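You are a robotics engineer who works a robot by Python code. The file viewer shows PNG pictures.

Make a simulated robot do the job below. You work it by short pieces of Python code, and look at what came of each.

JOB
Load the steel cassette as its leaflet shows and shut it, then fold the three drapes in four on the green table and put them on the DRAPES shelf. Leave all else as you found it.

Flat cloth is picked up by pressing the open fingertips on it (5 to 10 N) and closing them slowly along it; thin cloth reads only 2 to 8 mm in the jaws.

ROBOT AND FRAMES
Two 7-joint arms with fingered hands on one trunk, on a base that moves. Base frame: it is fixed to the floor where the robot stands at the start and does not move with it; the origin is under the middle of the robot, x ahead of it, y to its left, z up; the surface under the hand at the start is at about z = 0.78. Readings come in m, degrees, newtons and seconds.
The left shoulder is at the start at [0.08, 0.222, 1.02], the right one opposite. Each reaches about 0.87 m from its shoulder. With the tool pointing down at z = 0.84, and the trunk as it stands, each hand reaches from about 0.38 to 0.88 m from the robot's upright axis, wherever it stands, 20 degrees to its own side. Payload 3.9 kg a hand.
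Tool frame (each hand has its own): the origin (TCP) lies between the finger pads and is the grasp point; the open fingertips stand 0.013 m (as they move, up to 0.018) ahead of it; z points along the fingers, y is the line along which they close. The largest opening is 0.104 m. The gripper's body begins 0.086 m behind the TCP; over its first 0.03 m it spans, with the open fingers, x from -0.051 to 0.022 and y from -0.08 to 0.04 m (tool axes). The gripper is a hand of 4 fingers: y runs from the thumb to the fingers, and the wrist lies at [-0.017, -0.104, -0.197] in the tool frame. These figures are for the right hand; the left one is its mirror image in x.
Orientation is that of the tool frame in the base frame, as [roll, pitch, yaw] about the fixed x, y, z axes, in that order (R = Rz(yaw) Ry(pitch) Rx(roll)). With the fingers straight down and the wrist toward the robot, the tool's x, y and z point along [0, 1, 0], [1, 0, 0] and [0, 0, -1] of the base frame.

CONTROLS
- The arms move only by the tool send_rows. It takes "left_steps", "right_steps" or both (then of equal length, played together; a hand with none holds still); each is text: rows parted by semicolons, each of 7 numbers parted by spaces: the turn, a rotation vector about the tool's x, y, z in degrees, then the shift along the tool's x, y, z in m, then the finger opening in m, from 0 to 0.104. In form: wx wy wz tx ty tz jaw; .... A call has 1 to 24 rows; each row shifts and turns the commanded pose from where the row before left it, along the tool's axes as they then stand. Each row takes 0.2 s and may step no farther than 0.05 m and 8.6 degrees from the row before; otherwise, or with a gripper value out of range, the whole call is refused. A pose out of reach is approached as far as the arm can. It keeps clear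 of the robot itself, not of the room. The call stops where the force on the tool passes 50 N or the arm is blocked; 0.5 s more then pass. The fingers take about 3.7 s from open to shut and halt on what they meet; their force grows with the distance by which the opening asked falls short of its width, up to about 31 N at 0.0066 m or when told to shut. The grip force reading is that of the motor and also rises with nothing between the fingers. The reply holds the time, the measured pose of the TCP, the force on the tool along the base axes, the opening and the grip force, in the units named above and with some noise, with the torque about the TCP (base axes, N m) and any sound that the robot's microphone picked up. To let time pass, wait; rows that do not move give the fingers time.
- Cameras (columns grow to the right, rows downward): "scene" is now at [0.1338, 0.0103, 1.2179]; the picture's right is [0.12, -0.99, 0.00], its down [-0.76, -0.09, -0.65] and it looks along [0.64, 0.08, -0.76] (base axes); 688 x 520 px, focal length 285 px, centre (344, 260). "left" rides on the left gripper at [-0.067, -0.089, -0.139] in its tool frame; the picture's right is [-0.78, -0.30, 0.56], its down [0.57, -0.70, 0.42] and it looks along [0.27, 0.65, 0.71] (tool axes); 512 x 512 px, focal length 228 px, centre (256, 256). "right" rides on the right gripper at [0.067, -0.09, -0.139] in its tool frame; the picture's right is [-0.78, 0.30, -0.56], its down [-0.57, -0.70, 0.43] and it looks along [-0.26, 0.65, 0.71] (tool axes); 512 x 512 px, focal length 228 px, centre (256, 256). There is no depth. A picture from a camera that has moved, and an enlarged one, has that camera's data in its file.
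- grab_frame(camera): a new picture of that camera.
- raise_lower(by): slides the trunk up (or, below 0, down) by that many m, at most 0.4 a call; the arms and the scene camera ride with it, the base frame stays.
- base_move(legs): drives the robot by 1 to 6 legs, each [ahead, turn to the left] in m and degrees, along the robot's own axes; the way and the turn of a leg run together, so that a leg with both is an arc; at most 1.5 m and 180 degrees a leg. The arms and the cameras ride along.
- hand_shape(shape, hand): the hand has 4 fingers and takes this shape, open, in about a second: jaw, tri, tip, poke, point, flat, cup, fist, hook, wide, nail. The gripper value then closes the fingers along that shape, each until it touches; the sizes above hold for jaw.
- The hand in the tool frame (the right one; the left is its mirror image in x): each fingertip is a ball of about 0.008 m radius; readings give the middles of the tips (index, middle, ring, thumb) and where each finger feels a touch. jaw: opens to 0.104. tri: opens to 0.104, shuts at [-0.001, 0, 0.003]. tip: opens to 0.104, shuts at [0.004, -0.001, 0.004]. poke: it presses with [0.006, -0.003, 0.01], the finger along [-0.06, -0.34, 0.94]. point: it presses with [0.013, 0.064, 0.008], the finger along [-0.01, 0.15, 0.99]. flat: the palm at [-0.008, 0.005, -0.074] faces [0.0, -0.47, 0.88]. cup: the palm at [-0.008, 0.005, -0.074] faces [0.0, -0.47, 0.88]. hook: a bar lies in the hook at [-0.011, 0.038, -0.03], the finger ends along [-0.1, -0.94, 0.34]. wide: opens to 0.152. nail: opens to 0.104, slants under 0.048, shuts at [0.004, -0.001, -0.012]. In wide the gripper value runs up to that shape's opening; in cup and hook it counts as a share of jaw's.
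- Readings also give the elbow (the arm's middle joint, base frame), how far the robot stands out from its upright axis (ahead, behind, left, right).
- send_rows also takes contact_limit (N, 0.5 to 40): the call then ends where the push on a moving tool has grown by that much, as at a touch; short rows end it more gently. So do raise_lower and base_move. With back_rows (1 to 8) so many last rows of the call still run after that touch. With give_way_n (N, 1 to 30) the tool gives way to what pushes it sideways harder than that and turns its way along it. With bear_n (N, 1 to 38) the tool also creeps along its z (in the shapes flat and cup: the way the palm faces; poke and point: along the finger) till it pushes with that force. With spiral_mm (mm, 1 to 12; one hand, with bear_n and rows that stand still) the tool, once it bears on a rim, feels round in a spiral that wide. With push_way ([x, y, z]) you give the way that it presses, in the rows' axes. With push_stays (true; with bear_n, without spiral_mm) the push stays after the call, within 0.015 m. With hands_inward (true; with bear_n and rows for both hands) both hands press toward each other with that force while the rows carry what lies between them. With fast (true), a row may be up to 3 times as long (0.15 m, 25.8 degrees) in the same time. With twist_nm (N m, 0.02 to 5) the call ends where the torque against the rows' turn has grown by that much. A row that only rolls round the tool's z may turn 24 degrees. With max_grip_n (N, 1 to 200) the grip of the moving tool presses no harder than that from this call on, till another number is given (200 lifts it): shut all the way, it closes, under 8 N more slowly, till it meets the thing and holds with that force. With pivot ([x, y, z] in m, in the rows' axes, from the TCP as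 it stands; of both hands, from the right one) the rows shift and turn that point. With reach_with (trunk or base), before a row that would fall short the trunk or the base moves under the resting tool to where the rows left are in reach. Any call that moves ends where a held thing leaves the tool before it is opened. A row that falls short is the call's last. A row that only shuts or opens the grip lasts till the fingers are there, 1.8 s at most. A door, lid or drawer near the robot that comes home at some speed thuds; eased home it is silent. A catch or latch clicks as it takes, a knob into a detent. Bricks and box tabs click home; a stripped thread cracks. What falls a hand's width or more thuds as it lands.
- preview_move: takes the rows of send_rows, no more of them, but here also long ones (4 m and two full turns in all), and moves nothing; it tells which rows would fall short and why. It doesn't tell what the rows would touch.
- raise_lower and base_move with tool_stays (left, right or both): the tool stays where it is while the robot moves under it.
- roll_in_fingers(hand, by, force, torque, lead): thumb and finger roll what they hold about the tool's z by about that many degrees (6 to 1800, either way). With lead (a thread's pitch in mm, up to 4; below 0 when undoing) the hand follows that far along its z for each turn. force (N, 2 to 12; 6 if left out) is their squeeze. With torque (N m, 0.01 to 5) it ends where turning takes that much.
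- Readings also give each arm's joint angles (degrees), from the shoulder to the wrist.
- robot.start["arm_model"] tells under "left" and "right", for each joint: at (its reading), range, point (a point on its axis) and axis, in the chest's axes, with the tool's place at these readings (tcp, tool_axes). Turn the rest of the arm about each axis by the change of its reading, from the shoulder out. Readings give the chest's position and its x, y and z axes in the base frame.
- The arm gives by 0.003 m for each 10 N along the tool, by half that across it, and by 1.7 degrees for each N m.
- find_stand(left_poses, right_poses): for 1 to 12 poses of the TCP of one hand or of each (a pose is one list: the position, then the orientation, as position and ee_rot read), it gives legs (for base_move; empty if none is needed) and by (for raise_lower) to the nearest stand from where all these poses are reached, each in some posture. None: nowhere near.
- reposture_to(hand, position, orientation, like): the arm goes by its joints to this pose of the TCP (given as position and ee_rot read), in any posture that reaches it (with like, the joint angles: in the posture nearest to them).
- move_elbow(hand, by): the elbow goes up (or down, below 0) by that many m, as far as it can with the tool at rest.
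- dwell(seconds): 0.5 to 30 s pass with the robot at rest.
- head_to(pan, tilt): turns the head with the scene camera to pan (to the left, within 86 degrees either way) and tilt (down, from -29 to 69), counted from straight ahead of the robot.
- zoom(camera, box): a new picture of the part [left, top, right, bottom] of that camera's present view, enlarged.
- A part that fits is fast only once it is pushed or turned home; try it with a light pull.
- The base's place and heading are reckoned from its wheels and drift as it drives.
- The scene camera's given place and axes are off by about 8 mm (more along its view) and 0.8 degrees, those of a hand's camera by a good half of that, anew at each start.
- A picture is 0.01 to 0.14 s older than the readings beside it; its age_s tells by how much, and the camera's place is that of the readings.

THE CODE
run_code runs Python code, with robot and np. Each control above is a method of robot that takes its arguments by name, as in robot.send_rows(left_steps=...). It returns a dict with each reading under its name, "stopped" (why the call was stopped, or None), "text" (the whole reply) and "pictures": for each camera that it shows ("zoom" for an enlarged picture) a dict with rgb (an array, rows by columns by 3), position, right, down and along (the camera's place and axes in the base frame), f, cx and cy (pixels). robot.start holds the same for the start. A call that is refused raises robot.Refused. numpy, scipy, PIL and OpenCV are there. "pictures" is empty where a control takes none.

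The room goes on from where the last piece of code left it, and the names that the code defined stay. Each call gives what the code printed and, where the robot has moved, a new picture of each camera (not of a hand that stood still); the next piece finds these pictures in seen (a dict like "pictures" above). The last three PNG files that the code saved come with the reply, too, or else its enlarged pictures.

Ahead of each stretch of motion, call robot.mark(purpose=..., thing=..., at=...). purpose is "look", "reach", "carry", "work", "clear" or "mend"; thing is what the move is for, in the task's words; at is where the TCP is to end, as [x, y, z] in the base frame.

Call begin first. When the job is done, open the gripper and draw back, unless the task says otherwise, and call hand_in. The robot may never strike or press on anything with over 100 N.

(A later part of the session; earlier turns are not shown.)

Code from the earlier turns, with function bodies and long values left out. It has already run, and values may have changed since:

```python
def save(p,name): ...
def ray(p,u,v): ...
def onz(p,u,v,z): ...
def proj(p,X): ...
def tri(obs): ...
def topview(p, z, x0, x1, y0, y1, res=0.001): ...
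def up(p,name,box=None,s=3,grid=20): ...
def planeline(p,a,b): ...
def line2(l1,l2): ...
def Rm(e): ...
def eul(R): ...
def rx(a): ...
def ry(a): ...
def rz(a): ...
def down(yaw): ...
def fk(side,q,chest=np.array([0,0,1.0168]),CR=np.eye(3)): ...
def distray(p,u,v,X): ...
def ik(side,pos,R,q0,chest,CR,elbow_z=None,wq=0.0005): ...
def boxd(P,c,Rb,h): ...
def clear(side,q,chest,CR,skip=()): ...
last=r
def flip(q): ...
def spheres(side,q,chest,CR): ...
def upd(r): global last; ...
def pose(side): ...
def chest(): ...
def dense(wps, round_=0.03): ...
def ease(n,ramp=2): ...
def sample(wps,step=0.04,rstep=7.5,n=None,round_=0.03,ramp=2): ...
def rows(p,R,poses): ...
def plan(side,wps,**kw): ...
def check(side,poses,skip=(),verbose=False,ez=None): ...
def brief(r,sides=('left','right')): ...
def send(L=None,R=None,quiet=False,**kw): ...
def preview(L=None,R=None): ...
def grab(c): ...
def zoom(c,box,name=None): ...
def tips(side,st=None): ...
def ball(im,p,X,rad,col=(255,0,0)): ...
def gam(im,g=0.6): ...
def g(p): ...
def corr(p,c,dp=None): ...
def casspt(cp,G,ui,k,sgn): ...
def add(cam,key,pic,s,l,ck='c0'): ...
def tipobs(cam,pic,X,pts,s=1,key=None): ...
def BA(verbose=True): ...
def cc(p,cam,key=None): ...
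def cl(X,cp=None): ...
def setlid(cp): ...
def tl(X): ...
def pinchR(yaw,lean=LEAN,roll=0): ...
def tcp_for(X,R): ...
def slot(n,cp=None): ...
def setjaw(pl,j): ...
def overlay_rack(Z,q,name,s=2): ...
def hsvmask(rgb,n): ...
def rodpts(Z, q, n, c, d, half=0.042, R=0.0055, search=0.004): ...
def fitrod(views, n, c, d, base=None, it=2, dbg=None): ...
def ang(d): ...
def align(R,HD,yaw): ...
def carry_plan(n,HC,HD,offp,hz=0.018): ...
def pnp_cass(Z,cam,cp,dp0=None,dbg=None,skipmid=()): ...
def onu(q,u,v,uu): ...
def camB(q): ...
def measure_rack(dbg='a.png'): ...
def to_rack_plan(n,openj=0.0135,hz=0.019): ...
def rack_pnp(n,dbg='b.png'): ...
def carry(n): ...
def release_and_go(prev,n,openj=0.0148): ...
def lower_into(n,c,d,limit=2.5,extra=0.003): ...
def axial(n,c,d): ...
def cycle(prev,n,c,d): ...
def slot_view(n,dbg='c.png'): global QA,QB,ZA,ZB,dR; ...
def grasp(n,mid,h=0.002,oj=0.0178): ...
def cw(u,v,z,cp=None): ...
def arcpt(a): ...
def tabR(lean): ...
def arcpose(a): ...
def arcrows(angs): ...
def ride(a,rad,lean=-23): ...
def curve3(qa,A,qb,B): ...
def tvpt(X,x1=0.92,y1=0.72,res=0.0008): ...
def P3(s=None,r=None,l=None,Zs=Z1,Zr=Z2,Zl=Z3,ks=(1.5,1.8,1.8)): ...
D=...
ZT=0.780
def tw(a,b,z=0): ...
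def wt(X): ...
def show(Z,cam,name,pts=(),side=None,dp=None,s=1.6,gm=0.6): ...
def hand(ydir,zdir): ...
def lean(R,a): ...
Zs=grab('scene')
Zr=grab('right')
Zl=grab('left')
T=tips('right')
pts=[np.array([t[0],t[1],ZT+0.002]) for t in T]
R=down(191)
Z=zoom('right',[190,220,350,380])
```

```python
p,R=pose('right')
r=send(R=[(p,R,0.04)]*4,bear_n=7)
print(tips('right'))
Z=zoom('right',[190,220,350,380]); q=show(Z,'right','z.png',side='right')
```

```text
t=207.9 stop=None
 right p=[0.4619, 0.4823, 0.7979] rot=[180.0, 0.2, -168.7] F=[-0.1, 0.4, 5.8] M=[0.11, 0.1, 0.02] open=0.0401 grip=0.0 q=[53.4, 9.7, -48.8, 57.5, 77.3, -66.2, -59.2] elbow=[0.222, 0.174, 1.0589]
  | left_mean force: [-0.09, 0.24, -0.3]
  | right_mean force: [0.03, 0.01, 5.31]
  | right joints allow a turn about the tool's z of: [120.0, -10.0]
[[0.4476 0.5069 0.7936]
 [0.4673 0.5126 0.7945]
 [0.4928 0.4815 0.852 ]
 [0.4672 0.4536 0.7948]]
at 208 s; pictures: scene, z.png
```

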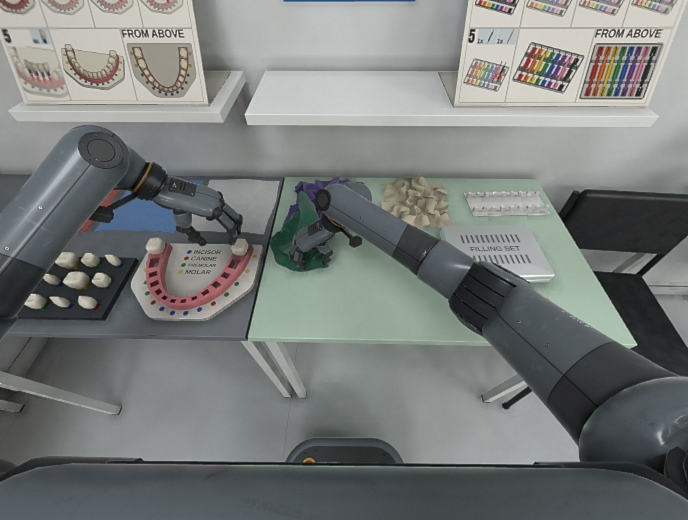

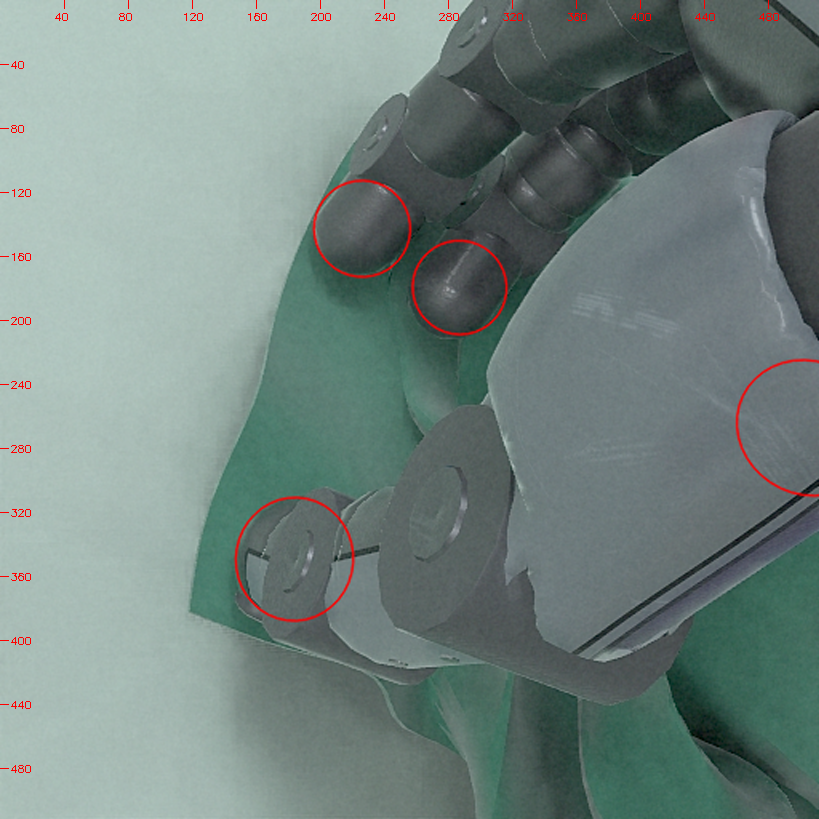

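```python
p,R=pose('right'); R2=R@rx(-2.2)
r=send(R=[(p,R2,0.04)]*5,bear_n=8)
print(tips('right')); print([l for l in r['text'].split('\n') if 'touch' in l or 'fingertips' in l])
```

```text
t=209.3 stop=None
 right p=[0.4624, 0.4816, 0.7982] rot=[178.2, 0.4, -168.6] F=[0.0, 0.0, 8.4] M=[-0.29, 0.0, 0.02] open=0.0407 grip=0.0 q=[52.8, 10.0, -47.7, 57.5, 78.4, -66.0, -60.8] elbow=[0.2211, 0.1708, 1.0571]
  | left_mean force: [-0.09, 0.21, -0.31]
  | right_mean force: [-0.18, -0.36, 8.45]
  | right joints allow a turn about the tool's z of: [120.0, -10.0]
[[0.4481 0.5063 0.7947]
 [0.4677 0.512  0.7958]
 [0.4934 0.4792 0.8522]
 [0.4678 0.453  0.7942]]
['left_fingertips: [[-0.009, 0.0275, 0.0038], [0.0112, 0.0281, 0.0035], [0.0296, -0.0065, -0.0544], [0.0005, -0.0307, 0.002]]', 'right_fingertips: [[0.0092, 0.0269, 0.0043], [-0.0112, 0.0287, 0.0034], [-0.0303, -0.0068, -0.054], [0.0004, -0.0292, 0.0031]]']
at 209 s; pictures: scene
```

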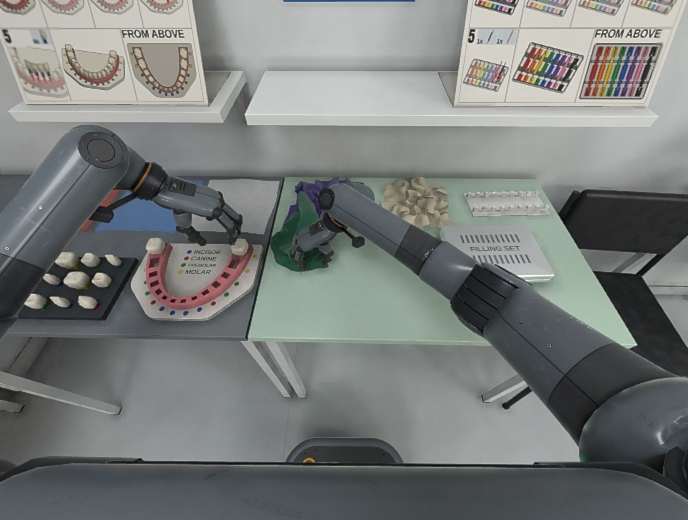

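```python
p,R=pose('right'); R2=R@rx(1.3)
r=send(R=[(p,R2,0.04),(p,R2,0.04)]+[(p,R2,j) for j in (0.034,0.028,0.022,0.016)],bear_n=8,max_grip_n=12)
print(tips('right')); print([l for l in r['text'].split('\n') if 'touch' in l or 'right_fingertips' in l])
Z=zoom('right',[190,220,350,380]); q=show(Z,'right','z.png',side='right')
```

```text
t=211.7 stop=None
 right p=[0.4618, 0.4835, 0.7965] rot=[178.8, 0.4, -168.5] F=[0.3, 1.5, 8.7] M=[0.1, 0.08, -0.01] open=0.0139 grip=4.0 q=[53.1, 9.6, -48.1, 57.0, 78.0, -65.9, -60.6] elbow=[0.221, 0.174, 1.0579]
  | left_mean force: [-0.07, 0.23, -0.31]
  | right_mean force: [-0.15, 0.93, 7.03]
  | right joints allow a turn about the tool's z of: [120.0, -10.0]
[[0.4522 0.4921 0.7937]
 [0.4698 0.4966 0.7946]
 [0.4919 0.4829 0.861 ]
 [0.4635 0.4771 0.7971]]
['right_fingertips: [[0.0077, 0.0103, 0.003], [-0.0104, 0.0112, 0.0022], [-0.0298, -0.0052, -0.0644], [-0.0004, -0.0066, -0.0007]]']
at 212 s; pictures: scene, right, z.png
```

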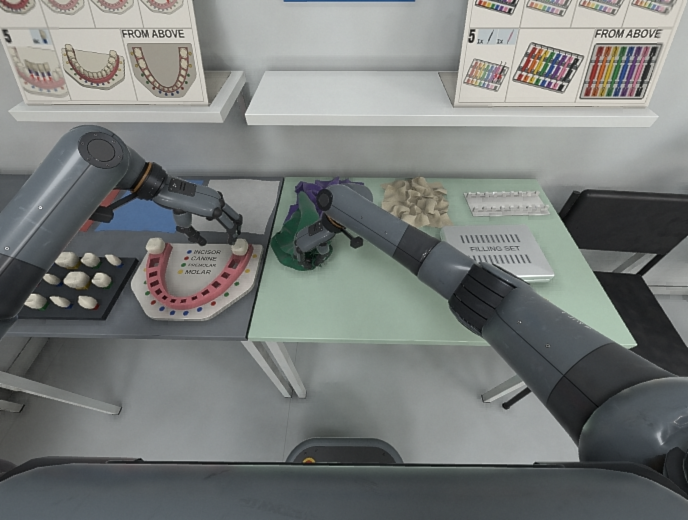

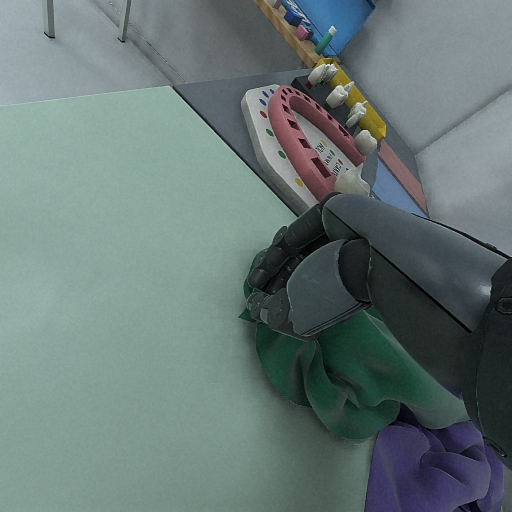

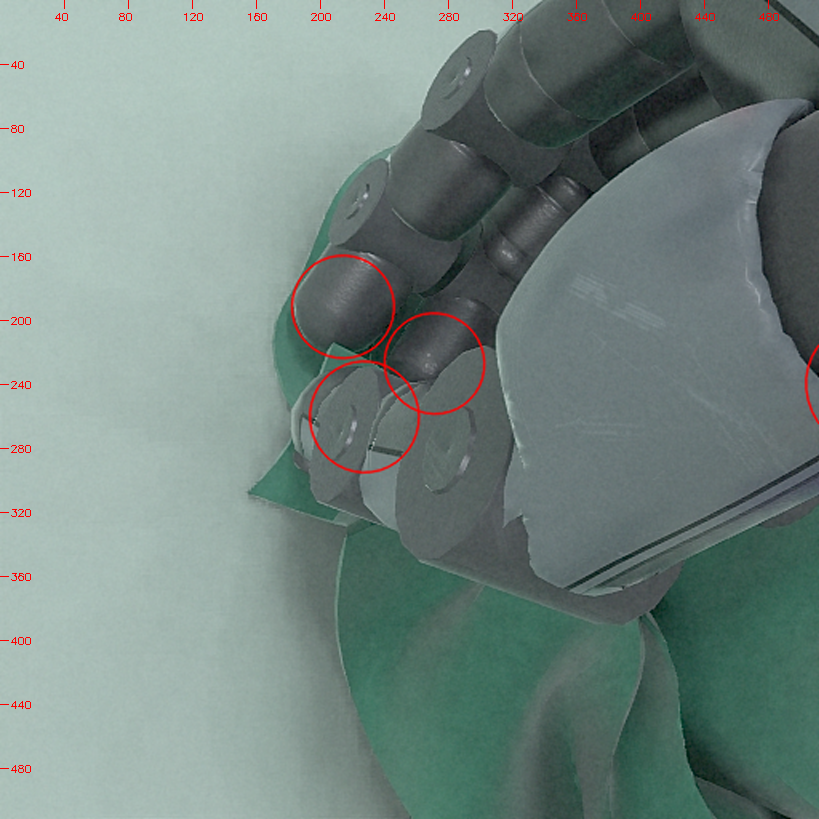

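```python
p,R=pose('right')
r=send(R=[(p,R,j) for j in (0.008,0.0,0.0)],bear_n=6,max_grip_n=12)
print(tips('right')); print([l for l in r['text'].split('\n') if 'touch' in l or 'right_fingertips' in l])
Z=zoom('right',[210,230,330,350]); q=show(Z,'right','z.png',side='right')
Z=zoom('left',[200,200,320,320]); q=show(Z,'left','z2.png')
```

```text
t=213.1 stop=None
 right p=[0.4621, 0.4826, 0.7969] rot=[179.0, 0.4, -168.5] F=[0.0, 0.7, 6.3] M=[0.04, 0.06, 0.01] open=0.0068 grip=12.4 q=[53.0, 9.7, -48.2, 57.3, 77.8, -66.0, -60.4] elbow=[0.2209, 0.1731, 1.0581]
  | left_mean force: [-0.05, 0.23, -0.31]
  | right_mean force: [0.08, 0.93, 6.04]
  | right joints allow a turn about the tool's z of: [120.0, -10.0]
[[0.4527 0.4901 0.7939]
 [0.4712 0.4926 0.7957]
 [0.4921 0.4823 0.8614]
 [0.4633 0.4769 0.7959]]
['right_fingertips: [[0.0077, 0.0092, 0.0031], [-0.0109, 0.008, 0.0014], [-0.0298, -0.0052, -0.0644], [0.0, -0.0058, 0.0009]]']
at 213 s; pictures: scene, right, z.png, z2.png
```

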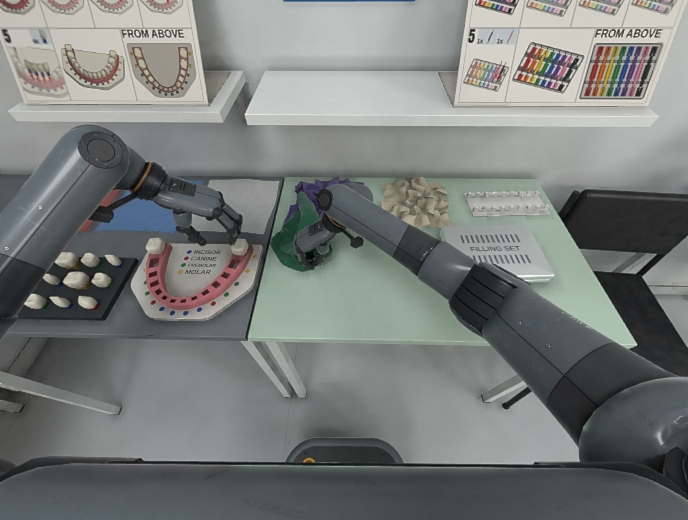

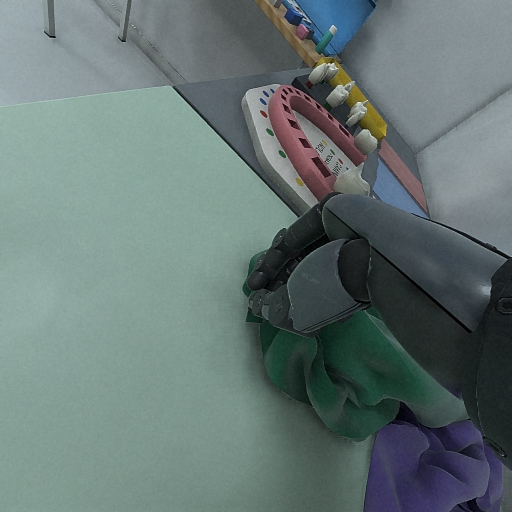

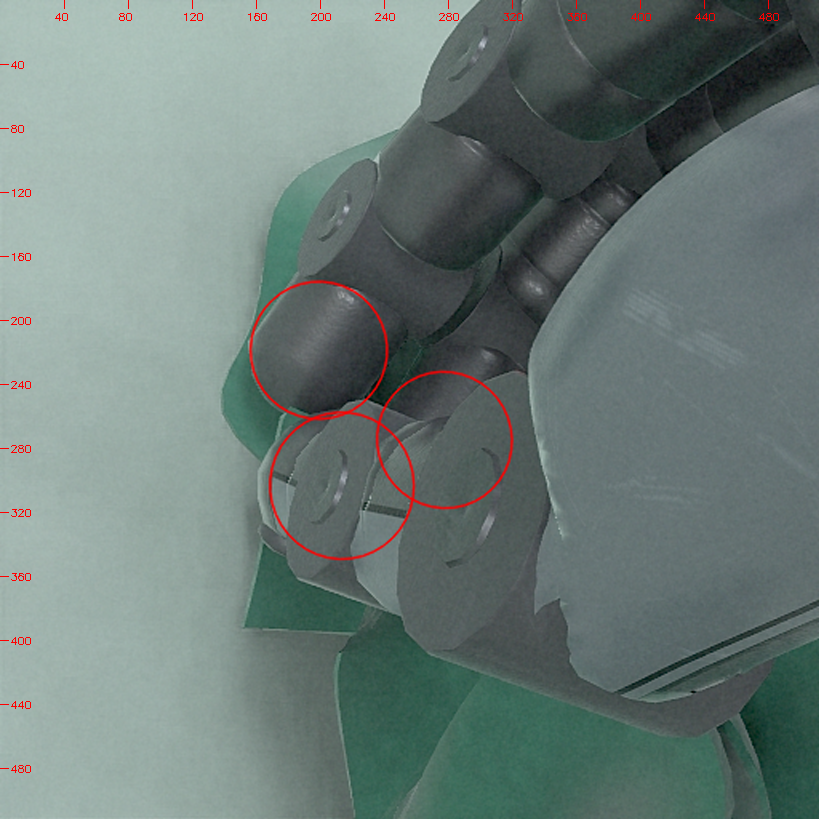

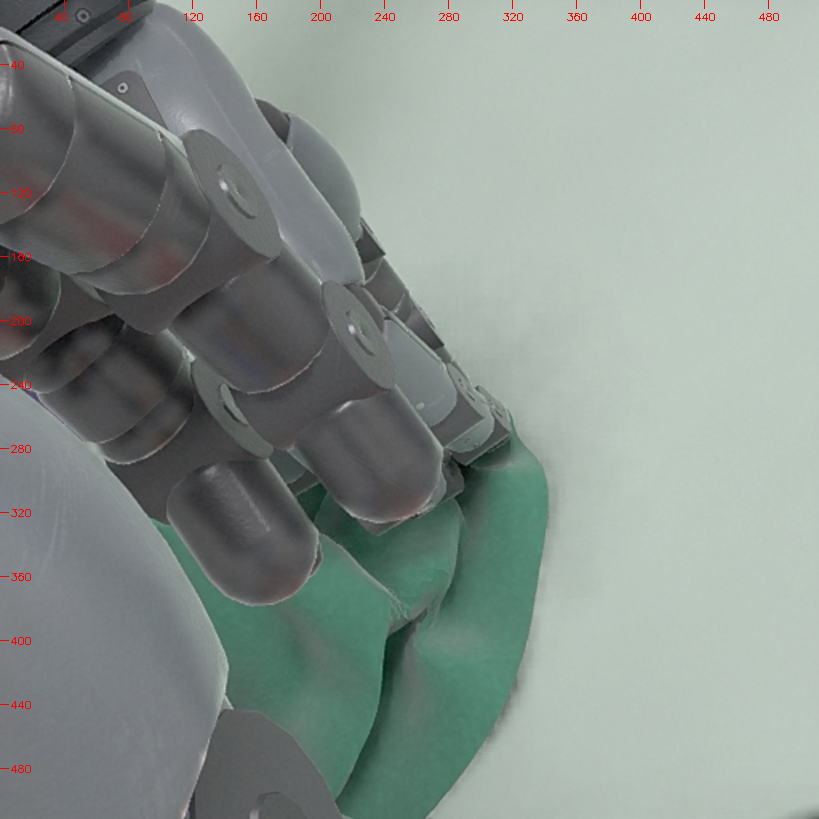

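```python
tgt=tw(0.13,0.33,0.825); print(tgt, wt(pose('right')[0]))
robot.mark(purpose='mend',thing='green drape',at=list(tgt))
pl=plan('right',[([0.460,0.478,0.82],down(188),0.0),(tgt,down(178),0.0)],step=0.02)
print(len(pl))
r=send(R=pl)
Z=zoom('scene',[250,160,430,340]); q=show(Z,'scene','z.png',dp=D['s8'])
```

```text
[0.3961 0.2863 1.605 ] [0.2062 0.1374 0.0169]
44
t=222.1 stop=None
 right p=[0.4051, 0.3089, 1.5156] rot=[-179.9, 0.2, 179.0] F=[0.4, 0.1, -0.4] M=[-0.01, 0.05, 0.02] open=0.0049 grip=12.3 q=[136.2, 37.2, -69.1, 23.3, 135.5, -115.0, -38.4] elbow=[0.1679, 0.1599, 1.471]
  | right hand out of reach, approached as far as the arm can: row 17 (row 17: joint 6 at its end (1 is at the shoulder); short by 0.008 m and 0.0 degrees)
  | right joints allow a turn about the tool's z of: [140.0, 0.0]
at 222 s; pictures: scene, right, z.png
```

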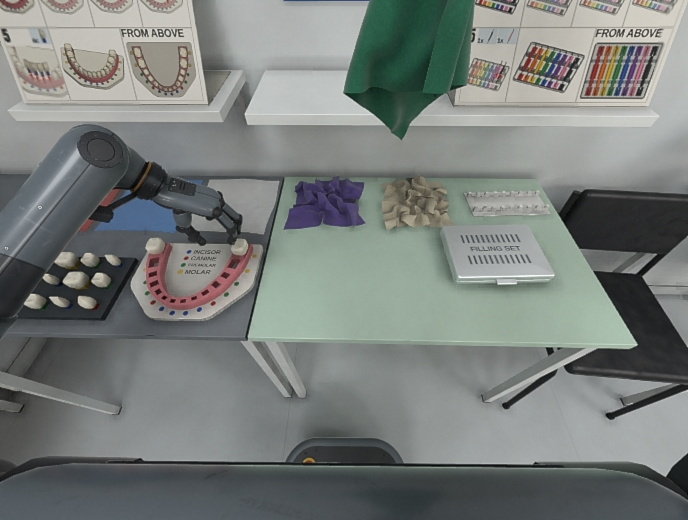

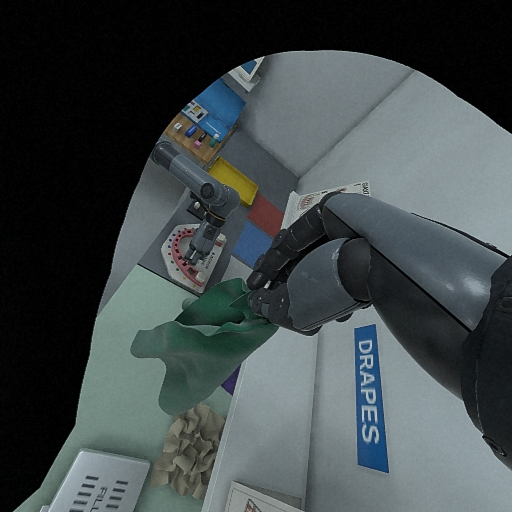

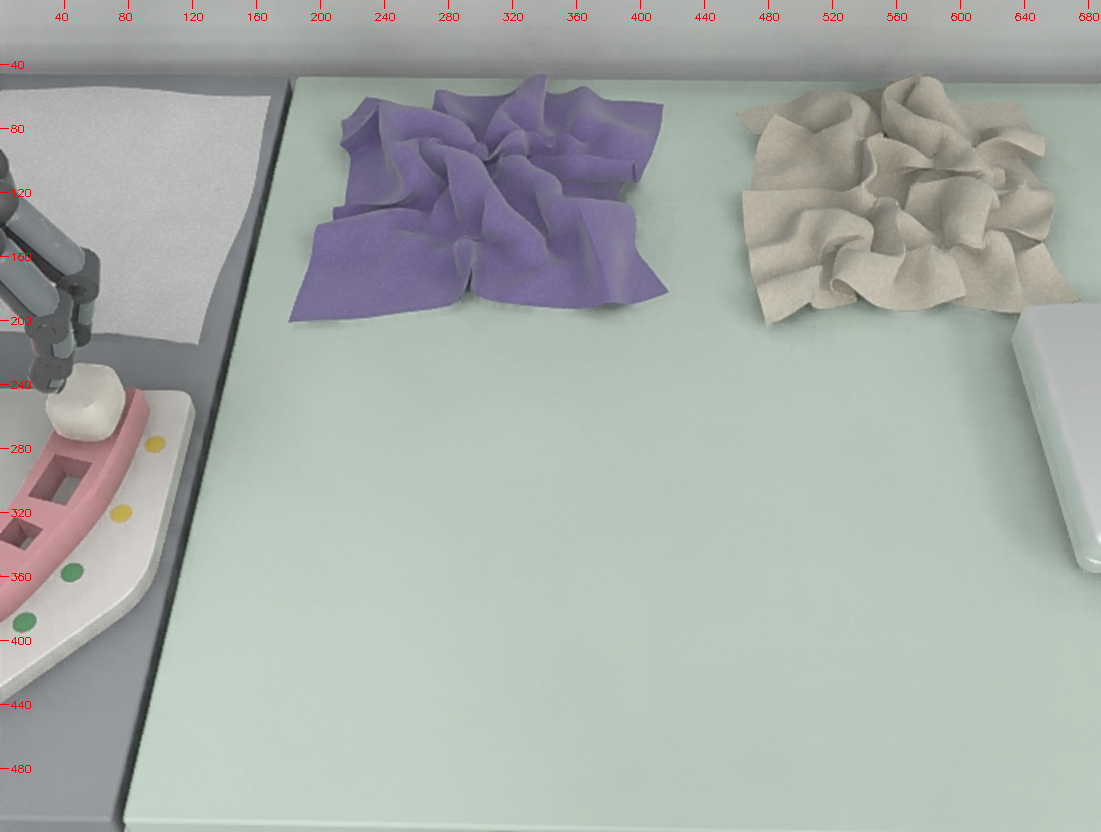

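```python
_send=send
def send(L=None,R=None,quiet=False,zmax=1.35,**kw):
    for pl in (L,R):
        if pl:
            zs=[p[2] for p,_,_ in pl]
            assert min(zs)>0.78 and (max(zs)<zmax or zs[-1]<zs[0]), ('z range',min(zs),max(zs))
    return _send(L=L,R=R,quiet=quiet,**kw)
def tz(a,b,z): return tw(a,b,z-ZT)   # absolute z
Z=zoom('scene',[300,0,520,165]); qs=show(Z,'scene','z.png',dp=D['s8'])
Z=zoom('right',[110,250,300,440]); qr=show(Z,'right','z2.png')
Z=grab('left'); ql=show(Z,'left','z3.png')
print(last['text'])
```

```text
t: 222.1
left_position: [0.3774, 0.6563, 0.9796]
left_ee_rot: [-180.0, -0.2, 15.0]
left_force: [-0.1, 0.2, -0.2]
left_moment: [-0.02, -0.02, 0.02]
left_opening: 0.0421
left_grip_force: 0.0
left_shape: tri
left_fingertips: [[-0.009, 0.0275, 0.0038], [0.0112, 0.0281, 0.0035], [0.0296, -0.0065, -0.0544], [0.0005, -0.0307, 0.002]]
left_joint angles: [19.2, 59.9, -7.2, 112.0, 94.4, -85.1, -44.3]
left_elbow: [0.0319, 0.8381, 1.0881]
right_position: [0.4051, 0.3089, 1.5156]
right_ee_rot: [-179.9, 0.2, 179.0]
right_force: [0.4, 0.1, -0.4]
right_moment: [-0.01, 0.05, 0.02]
right_opening: 0.0049
right_grip_force: 12.3
right_shape: tri
right_fingertips: [[0.007, 0.008, 0.0032], [-0.0109, 0.008, 0.0014], [-0.0283, -0.0041, -0.0632], [-0.0003, -0.0047, 0.0013]]
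right_joint angles: [136.2, 37.2, -69.1, 23.3, 135.5, -115.0, -38.4]
right_elbow: [0.1679, 0.1599, 1.471]
right hand out of reach, approached as far as the arm can: row 17 (row 17: joint 6 at its end (1 is at the shoulder); short by 0.008 m and 0.0 degrees)
right joints allow a turn about the tool's z of: [140.0, 0.0]
trunk travel left (down, up): [-0.668, 0.272]
robot x, y, heading: [-0.1124, 0.3631, 2.9]
stands out: [0.58, 0.24, 0.54, 0.29]
chest position: [-0.115, 0.3633, 1.2148]
chest axes: [[0.9983, 0.0584, -0.0006], [-0.0584, 0.9983, 0.0001], [0.0006, -0.0001, 1.0]]
head pan, tilt: [0.1, 52.1]
at 224 s; pictures: z.png, z2.png, z3.png
```

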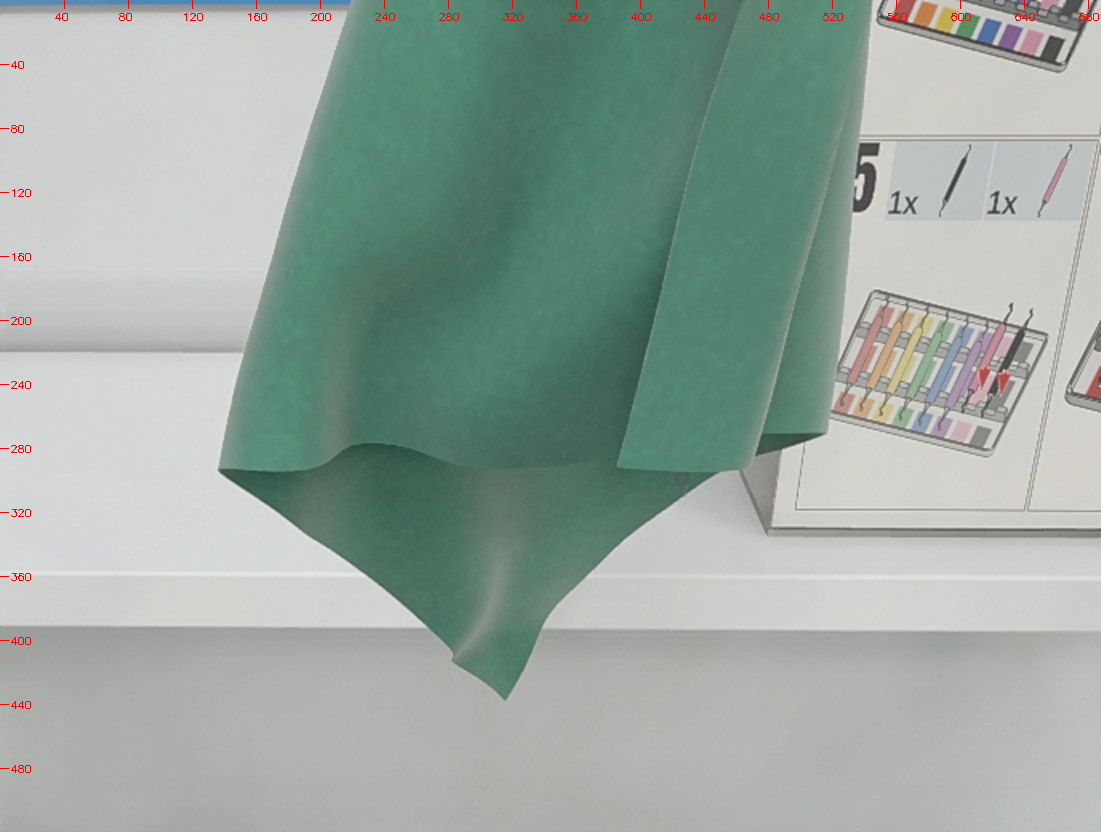

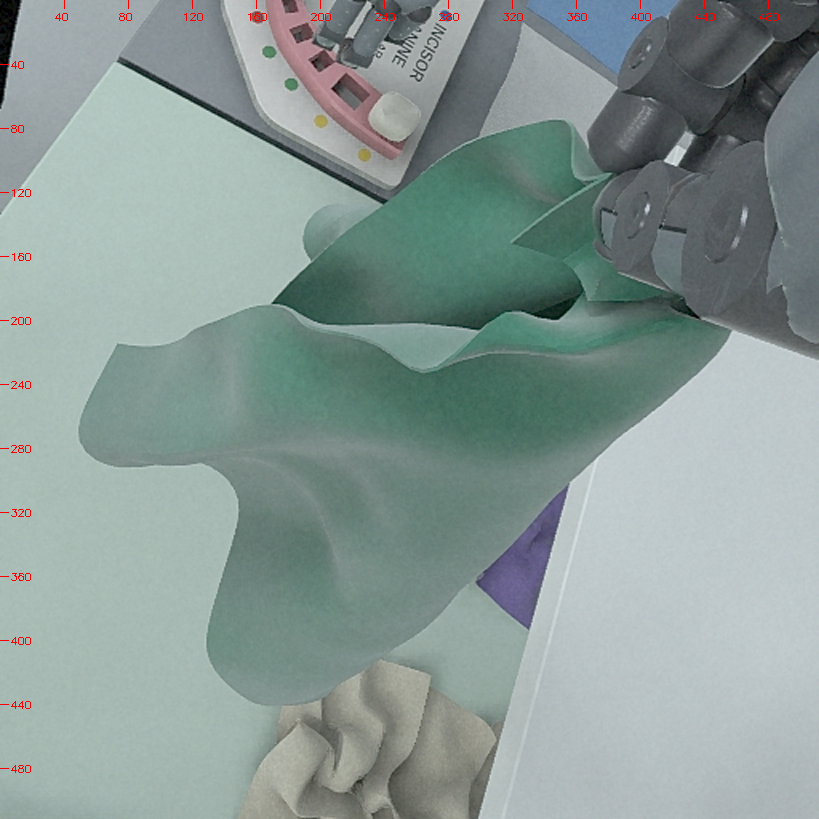

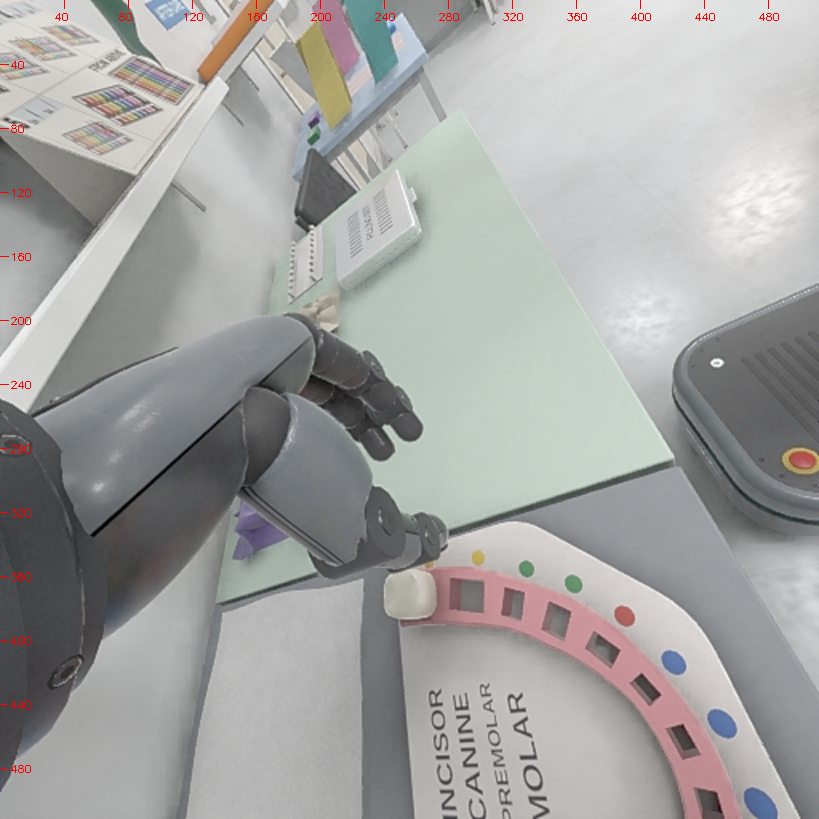

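```python
C,*rest=tri([(qs,386,291),(qr,74,214)]),
print(C)
print(qs['position'],qr['position'])
```

```text
(array([0.3528, 0.3017, 1.2767]), [0.0005, 0.0005])
[0.0111 0.3658 1.4173] [0.3362 0.2152 1.6513]
at 224 s; pictures: none, as the robot has not moved
```

```python
Zl=zoom('left',[40,0,140,100]); ql=show(Zl,'left','z3.png')
fl=curve3(qs,[(400,291),(430,293),(460,293),(470,285)],qr,[(74,214),(60,240),(50,265),(56,285),(75,291),(120,289),(148,305),(140,360),(128,405),(150,435),(180,440)])
print(fl)
ed=curve3(qs,[(386,291),(398,240),(410,180),(430,110),(450,40),(462,0)],qr,[(74,214),(100,215),(130,205),(168,190),(200,205),(230,218),(262,231),(290,215),(320,195),(345,200),(365,180)])
print(ed)
for x in (0.38,0.42,0.46,0.5):
    o,d=ray(qs,316,436); print(x,o+d*(x-o[0])/d[0])
```

```text
[[0.3529 0.2975 1.277 ]
 [0.4231 0.2705 1.2476]
 [0.3579 0.2751 1.2747]
 [0.3622 0.2712 1.2757]]
[[0.3545 0.302  1.2762]
 [0.3576 0.3006 1.2912]
 [0.3626 0.3    1.3073]
 [0.3637 0.2981 1.3259]
 [0.3646 0.2963 1.3429]
 [0.3645 0.295  1.3518]]
0.38 [0.38   0.3145 1.2063]
0.42 [0.42   0.309  1.1834]
0.46 [0.46   0.3034 1.1605]
0.5 [0.5    0.2979 1.1376]
at 224 s; pictures: z3.png
```

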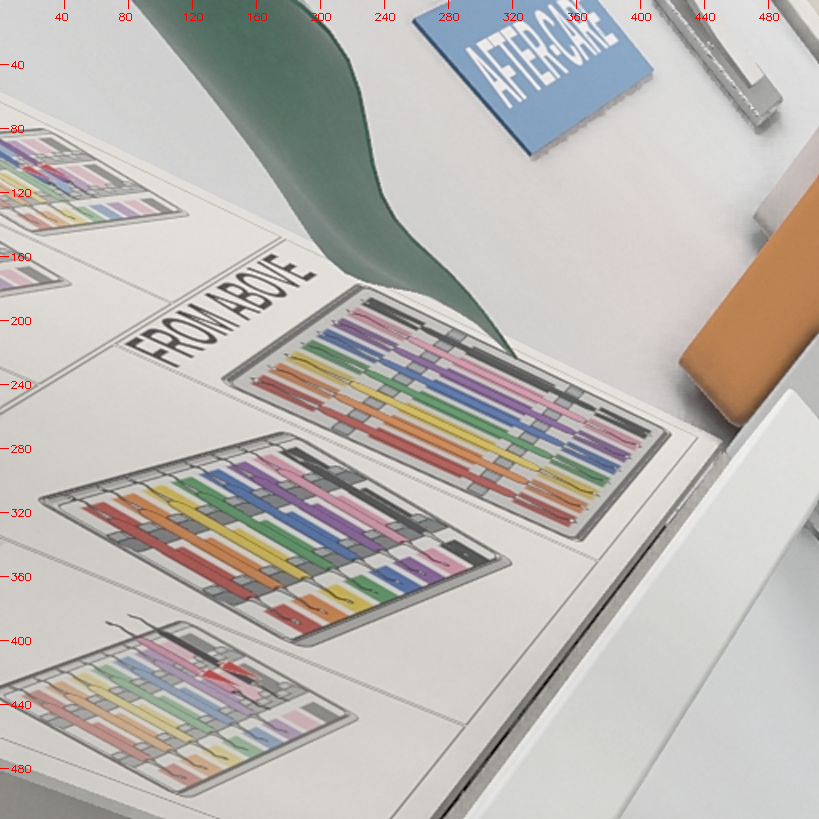

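```python
print(tri([(qs,316,436),(ql,322,222)]))
Z=zoom('right',[190,260,300,370]); q=show(Z,'right','z.png',side='right')
for uv in [(137,292),(230,276),(300,292),(426,307),(517,270)]:
    o,d=ray(qs,*uv); print(uv,[ (o+d*(x-o[0])/d[0]).round(3).tolist() for x in (0.38,0.42,0.46)])
```

```text
(array([0.4876, 0.2988, 1.1422]), [0.0023, 0.0023])
(137, 292) [[0.38, 0.392, 1.263], [0.42, 0.395, 1.246], [0.46, 0.398, 1.23]]
(230, 276) [[0.38, 0.357, 1.27], [0.42, 0.356, 1.254], [0.46, 0.355, 1.238]]
(300, 292) [[0.38, 0.33, 1.265], [0.42, 0.326, 1.248], [0.46, 0.322, 1.231]]
(426, 307) [[0.38, 0.281, 1.26], [0.42, 0.272, 1.243], [0.46, 0.262, 1.226]]
(517, 270) [[0.38, 0.251, 1.274], [0.42, 0.238, 1.258], [0.46, 0.226, 1.243]]
at 224 s; pictures: z.png
```

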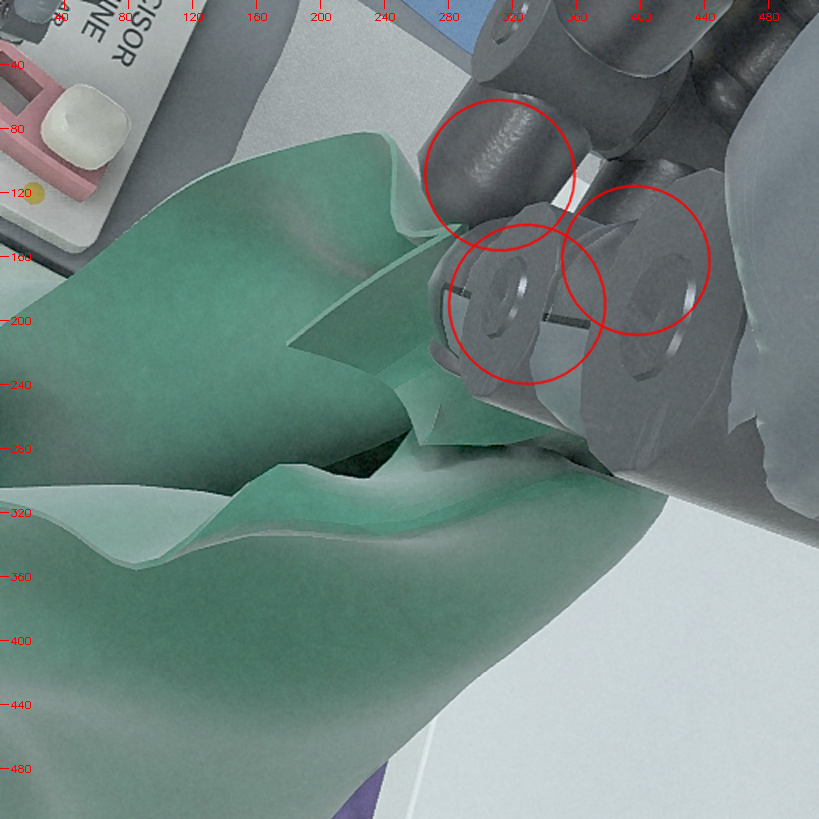

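```python
pR0,RR0=pose('right')
pR1=np.array([0.46,0.30,1.215]); dC=np.array([0.3528,0.3017,1.2767])-pR0
C1=pR1+dC; print(C1)
zl=np.array([0.40,-0.90,-0.17]); RL=hand([0.9,0.4,0],zl); print(eul(RL))
G=C1+np.array([0.005,-0.015,0.022]); pre=G-0.06*RL[:,2]
plR=plan('right',[(pR1,down(179),0.0)],step=0.03)
plL=plan('left',[(pre,RL,0.03)],step=0.03)
print(len(plR),len(plL))
n=max(len(plR),len(plL))
plR=plan('right',[(pR1,down(179),0.0)],n=n); plL=plan('left',[(pre,RL,0.03)],n=n)
check('right',plR); check('left',plL+[(G,RL,0.03)],verbose=True)
print(preview(L=plL,R=plR))
```

```text
[0.4077 0.2928 0.9761]
[180.      80.2067 113.9625]
13 19
end q [107.  67. -80.  90. 138. -72. -41.] {'table': (0.449, 'hand', 18), 'shelf': (0.191, 'hand', 18), 'shelf2': (0.365, 'hand', 18), 'wall': (0.356, 'wrist', 18), 'cass': (0.459, 'hand', 18), 'model': (0.494, 'hand', 18), 'leaflet': (0.152, 'wrist', 18)}
0 [0.3776 0.6499 0.9802] [ 19.  59.  -7. 112.  95. -84. -42.] 0.0
1 [0.3781 0.6372 0.9813] [ 18.  58.  -7. 112.  95. -83. -39.] 0.0
2 [0.3787 0.6181 0.983 ] [ 17.  56.  -6. 113.  96. -80. -33.] 0.0
3 [0.3794 0.599  0.9847] [ 16.  55.  -6. 114.  96. -77. -27.] 0.0
4 [0.3801 0.58   0.9864] [ 14.  53.  -5. 116.  95. -73. -21.] 0.0
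5 [0.3807 0.5609 0.988 ] [ 13.  51.  -5. 117.  94. -69. -15.] 0.0
6 [0.3814 0.5418 0.9897] [ 11.  49.  -6. 119.  92. -65.  -9.] 0.0
7 [0.382  0.5227 0.9914] [  9.  47.  -7. 121.  89. -61.  -3.] 0.0
8 [0.3827 0.5036 0.9931] [  7.  44.  -8. 124.  85. -57.   4.] 0.0
9 [0.3834 0.4845 0.9948] [  4.  41. -10. 126.  79. -52.  11.] 0.0
10 [0.384  0.4654 0.9965] [  2.  37. -12. 128.  72. -49.  19.] 0.0
11 [0.3847 0.4463 0.9982] [  0.  32. -14. 129.  63. -46.  27.] 0.0
12 [0.3854 0.4273 0.9999] [ -2.  26. -17. 130.  54. -45.  34.] 0.0
13 [0.386  0.4082 1.0016] [ -5.  18. -20. 131.  44. -44.  40.] 0.0
14 [0.3867 0.3891 1.0032] [ -8.  10. -23. 130.  34. -43.  45.] 0.0
15 [0.3874 0.37   1.0049] [-12.   2. -27. 129.  25. -41.  48.] 0.0
16 [0.388  0.3509 1.0066] [-17.  -7. -31. 127.  16. -39.  51.] 0.0
17 [0.3885 0.3382 1.0077] [-20. -13. -34. 126.  10. -37.  53.] 0.0
18 [0.3887 0.3318 1.0083] [-22. -15. -35. 125.   8. -35.  53.] 0.0
19 [0.4127 0.2778 0.9981] [-19. -23. -37. 114.   1. -31.  54.] 0.0
end q [-19. -23. -37. 114.   1. -31.  54.] {'table': (0.178, 'hand', 19), 'shelf': (0.189, 'hand', 5), 'shelf2': (0.193, 'hand', 3), 'wall': (0.416, 'hand', 6), 'cass': (0.251, 'hand', 19), 'model': (0.149, 'hand', 0), 'leaflet': (0.299, 'hand', 19)}
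every row is in reach
left fingertips at the last pose, as now bent (base frame): [[0.416, 0.338, 1.017], [0.414, 0.342, 0.997], [0.358, 0.383, 0.988], [0.361, 0.318, 1.008]]
right fingertips at the last pose, as now bent (base frame): [[0.451, 0.307, 1.212], [0.469, 0.307, 1.213], [0.488, 0.295, 1.279], [0.457, 0.294, 1.214]]
None
at 224 s; pictures: scene
```

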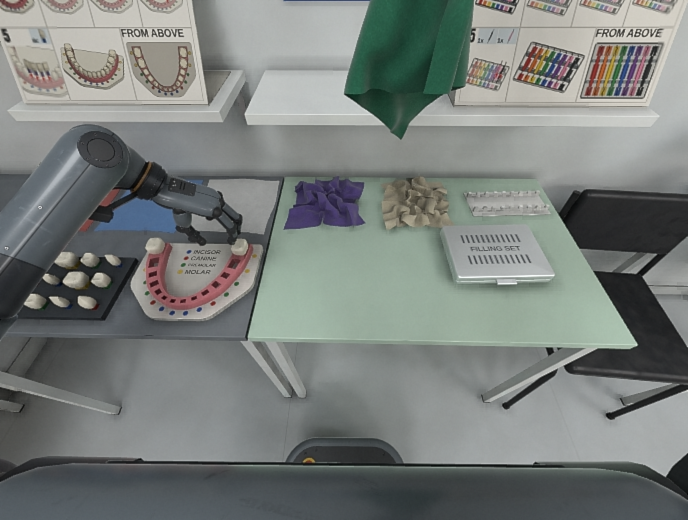

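```python
pR1=np.array([0.46,0.335,1.215]); C1=pR1+dC
G=C1+np.array([0.005,-0.015,0.022]); pre=G-0.075*RL[:,2]
robot.mark(purpose='mend',thing='green drape',at=list(G))
plR=plan('right',[(pR1,down(179),0.0)],n=13); plR=plR+[plR[-1]]*4; plL=plan('left',[(pre,RL,0.03)],n=17)
r=send(L=plL,R=plR)
Z=zoom('scene',[260,40,460,240]); qs=show(Z,'scene','z.png',dp=D['s8'],side='left')
Z=zoom('left',[160,160,360,360]); ql=show(Z,'left','z2.png',side='left')
```

```text
t=227.4 stop=None
 left p=[0.3825, 0.3803, 1.0109] rot=[178.3, 80.1, 112.4] F=[0.0, -0.8, 1.5] M=[0.19, 0.15, 0.11] open=0.0306 grip=0.0 q=[-17.6, 1.3, -32.0, 129.7, 8.9, -33.0, 68.5] elbow=[-0.1231, 0.5759, 0.932]
 right p=[0.4572, 0.3345, 1.215] rot=[-179.7, -0.2, 178.9] F=[0.3, 0.4, -0.2] M=[-0.06, 0.05, 0.02] open=0.0049 grip=12.2 q=[109.5, 63.2, -82.4, 89.2, 137.9, -69.0, -38.1] elbow=[0.203, 0.01, 1.3709]
  | left joints allow a turn about the tool's z of: [330.0, -10.0]
  | right joints allow a turn about the tool's z of: [200.0, -60.0]
at 227 s; pictures: scene, right, left, z.png, z2.png
```

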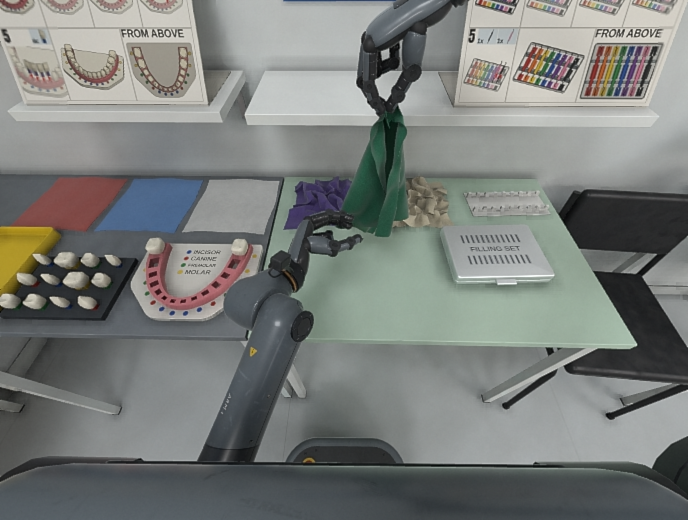

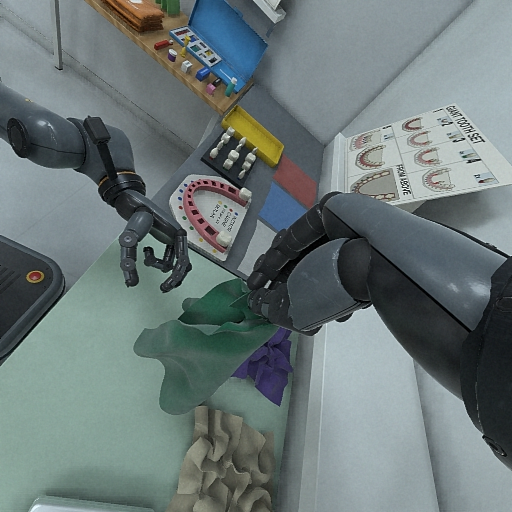

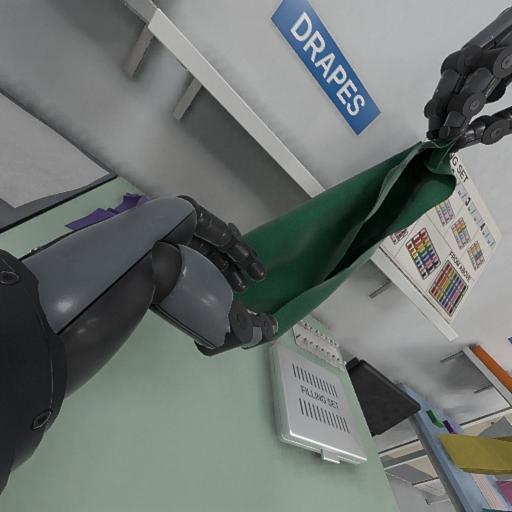

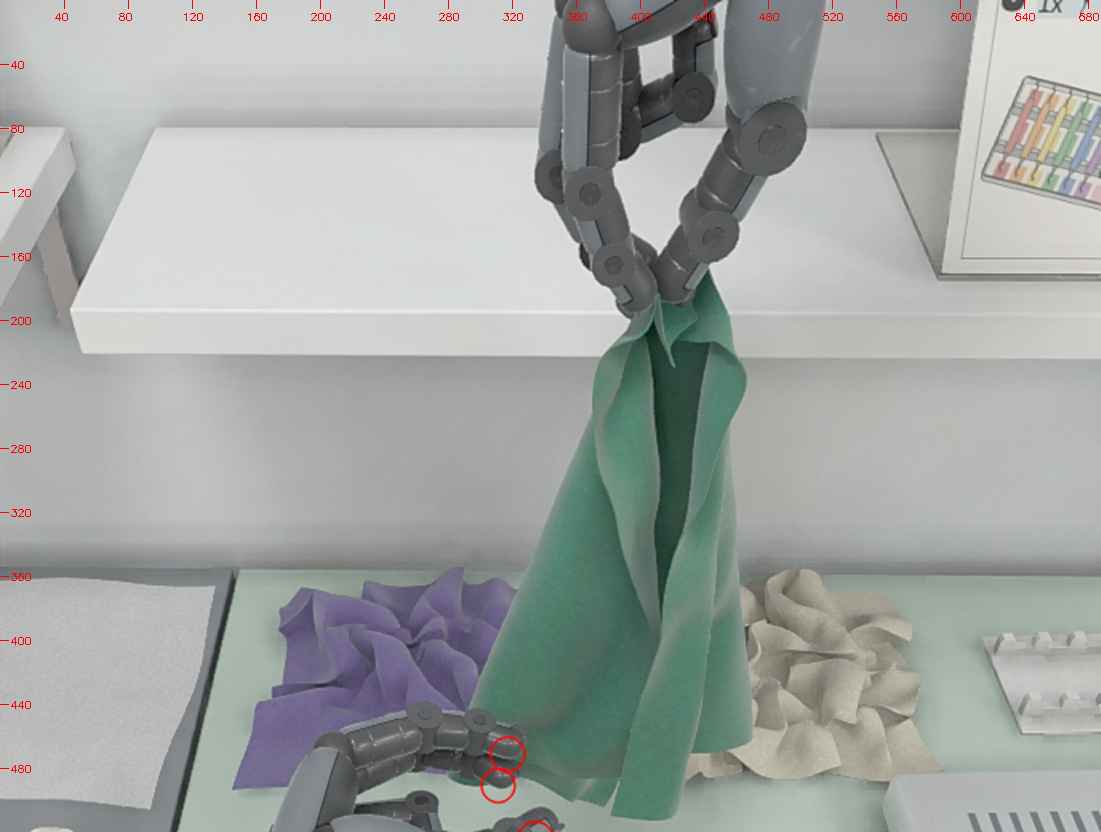

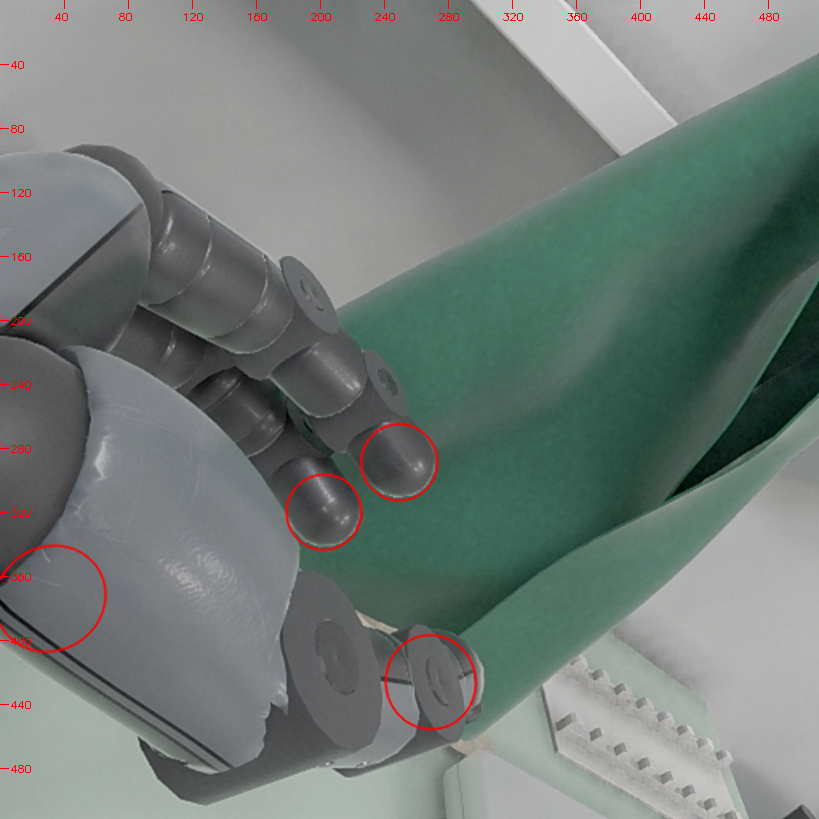

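```python
Z=zoom('right',[100,250,230,380]); qr=show(Z,'right','z2.png',side='left')
Z=zoom('scene',[330,180,420,260]); qs=show(Z,'scene','z.png',dp=D['s8'],side='left')
print(tips('left'))
```

```text
[[0.4065 0.384  1.0188]
 [0.4044 0.3881 0.9995]
 [0.3527 0.4313 0.9911]
 [0.3621 0.3686 1.0104]]
at 227 s; pictures: z2.png, z.png
```

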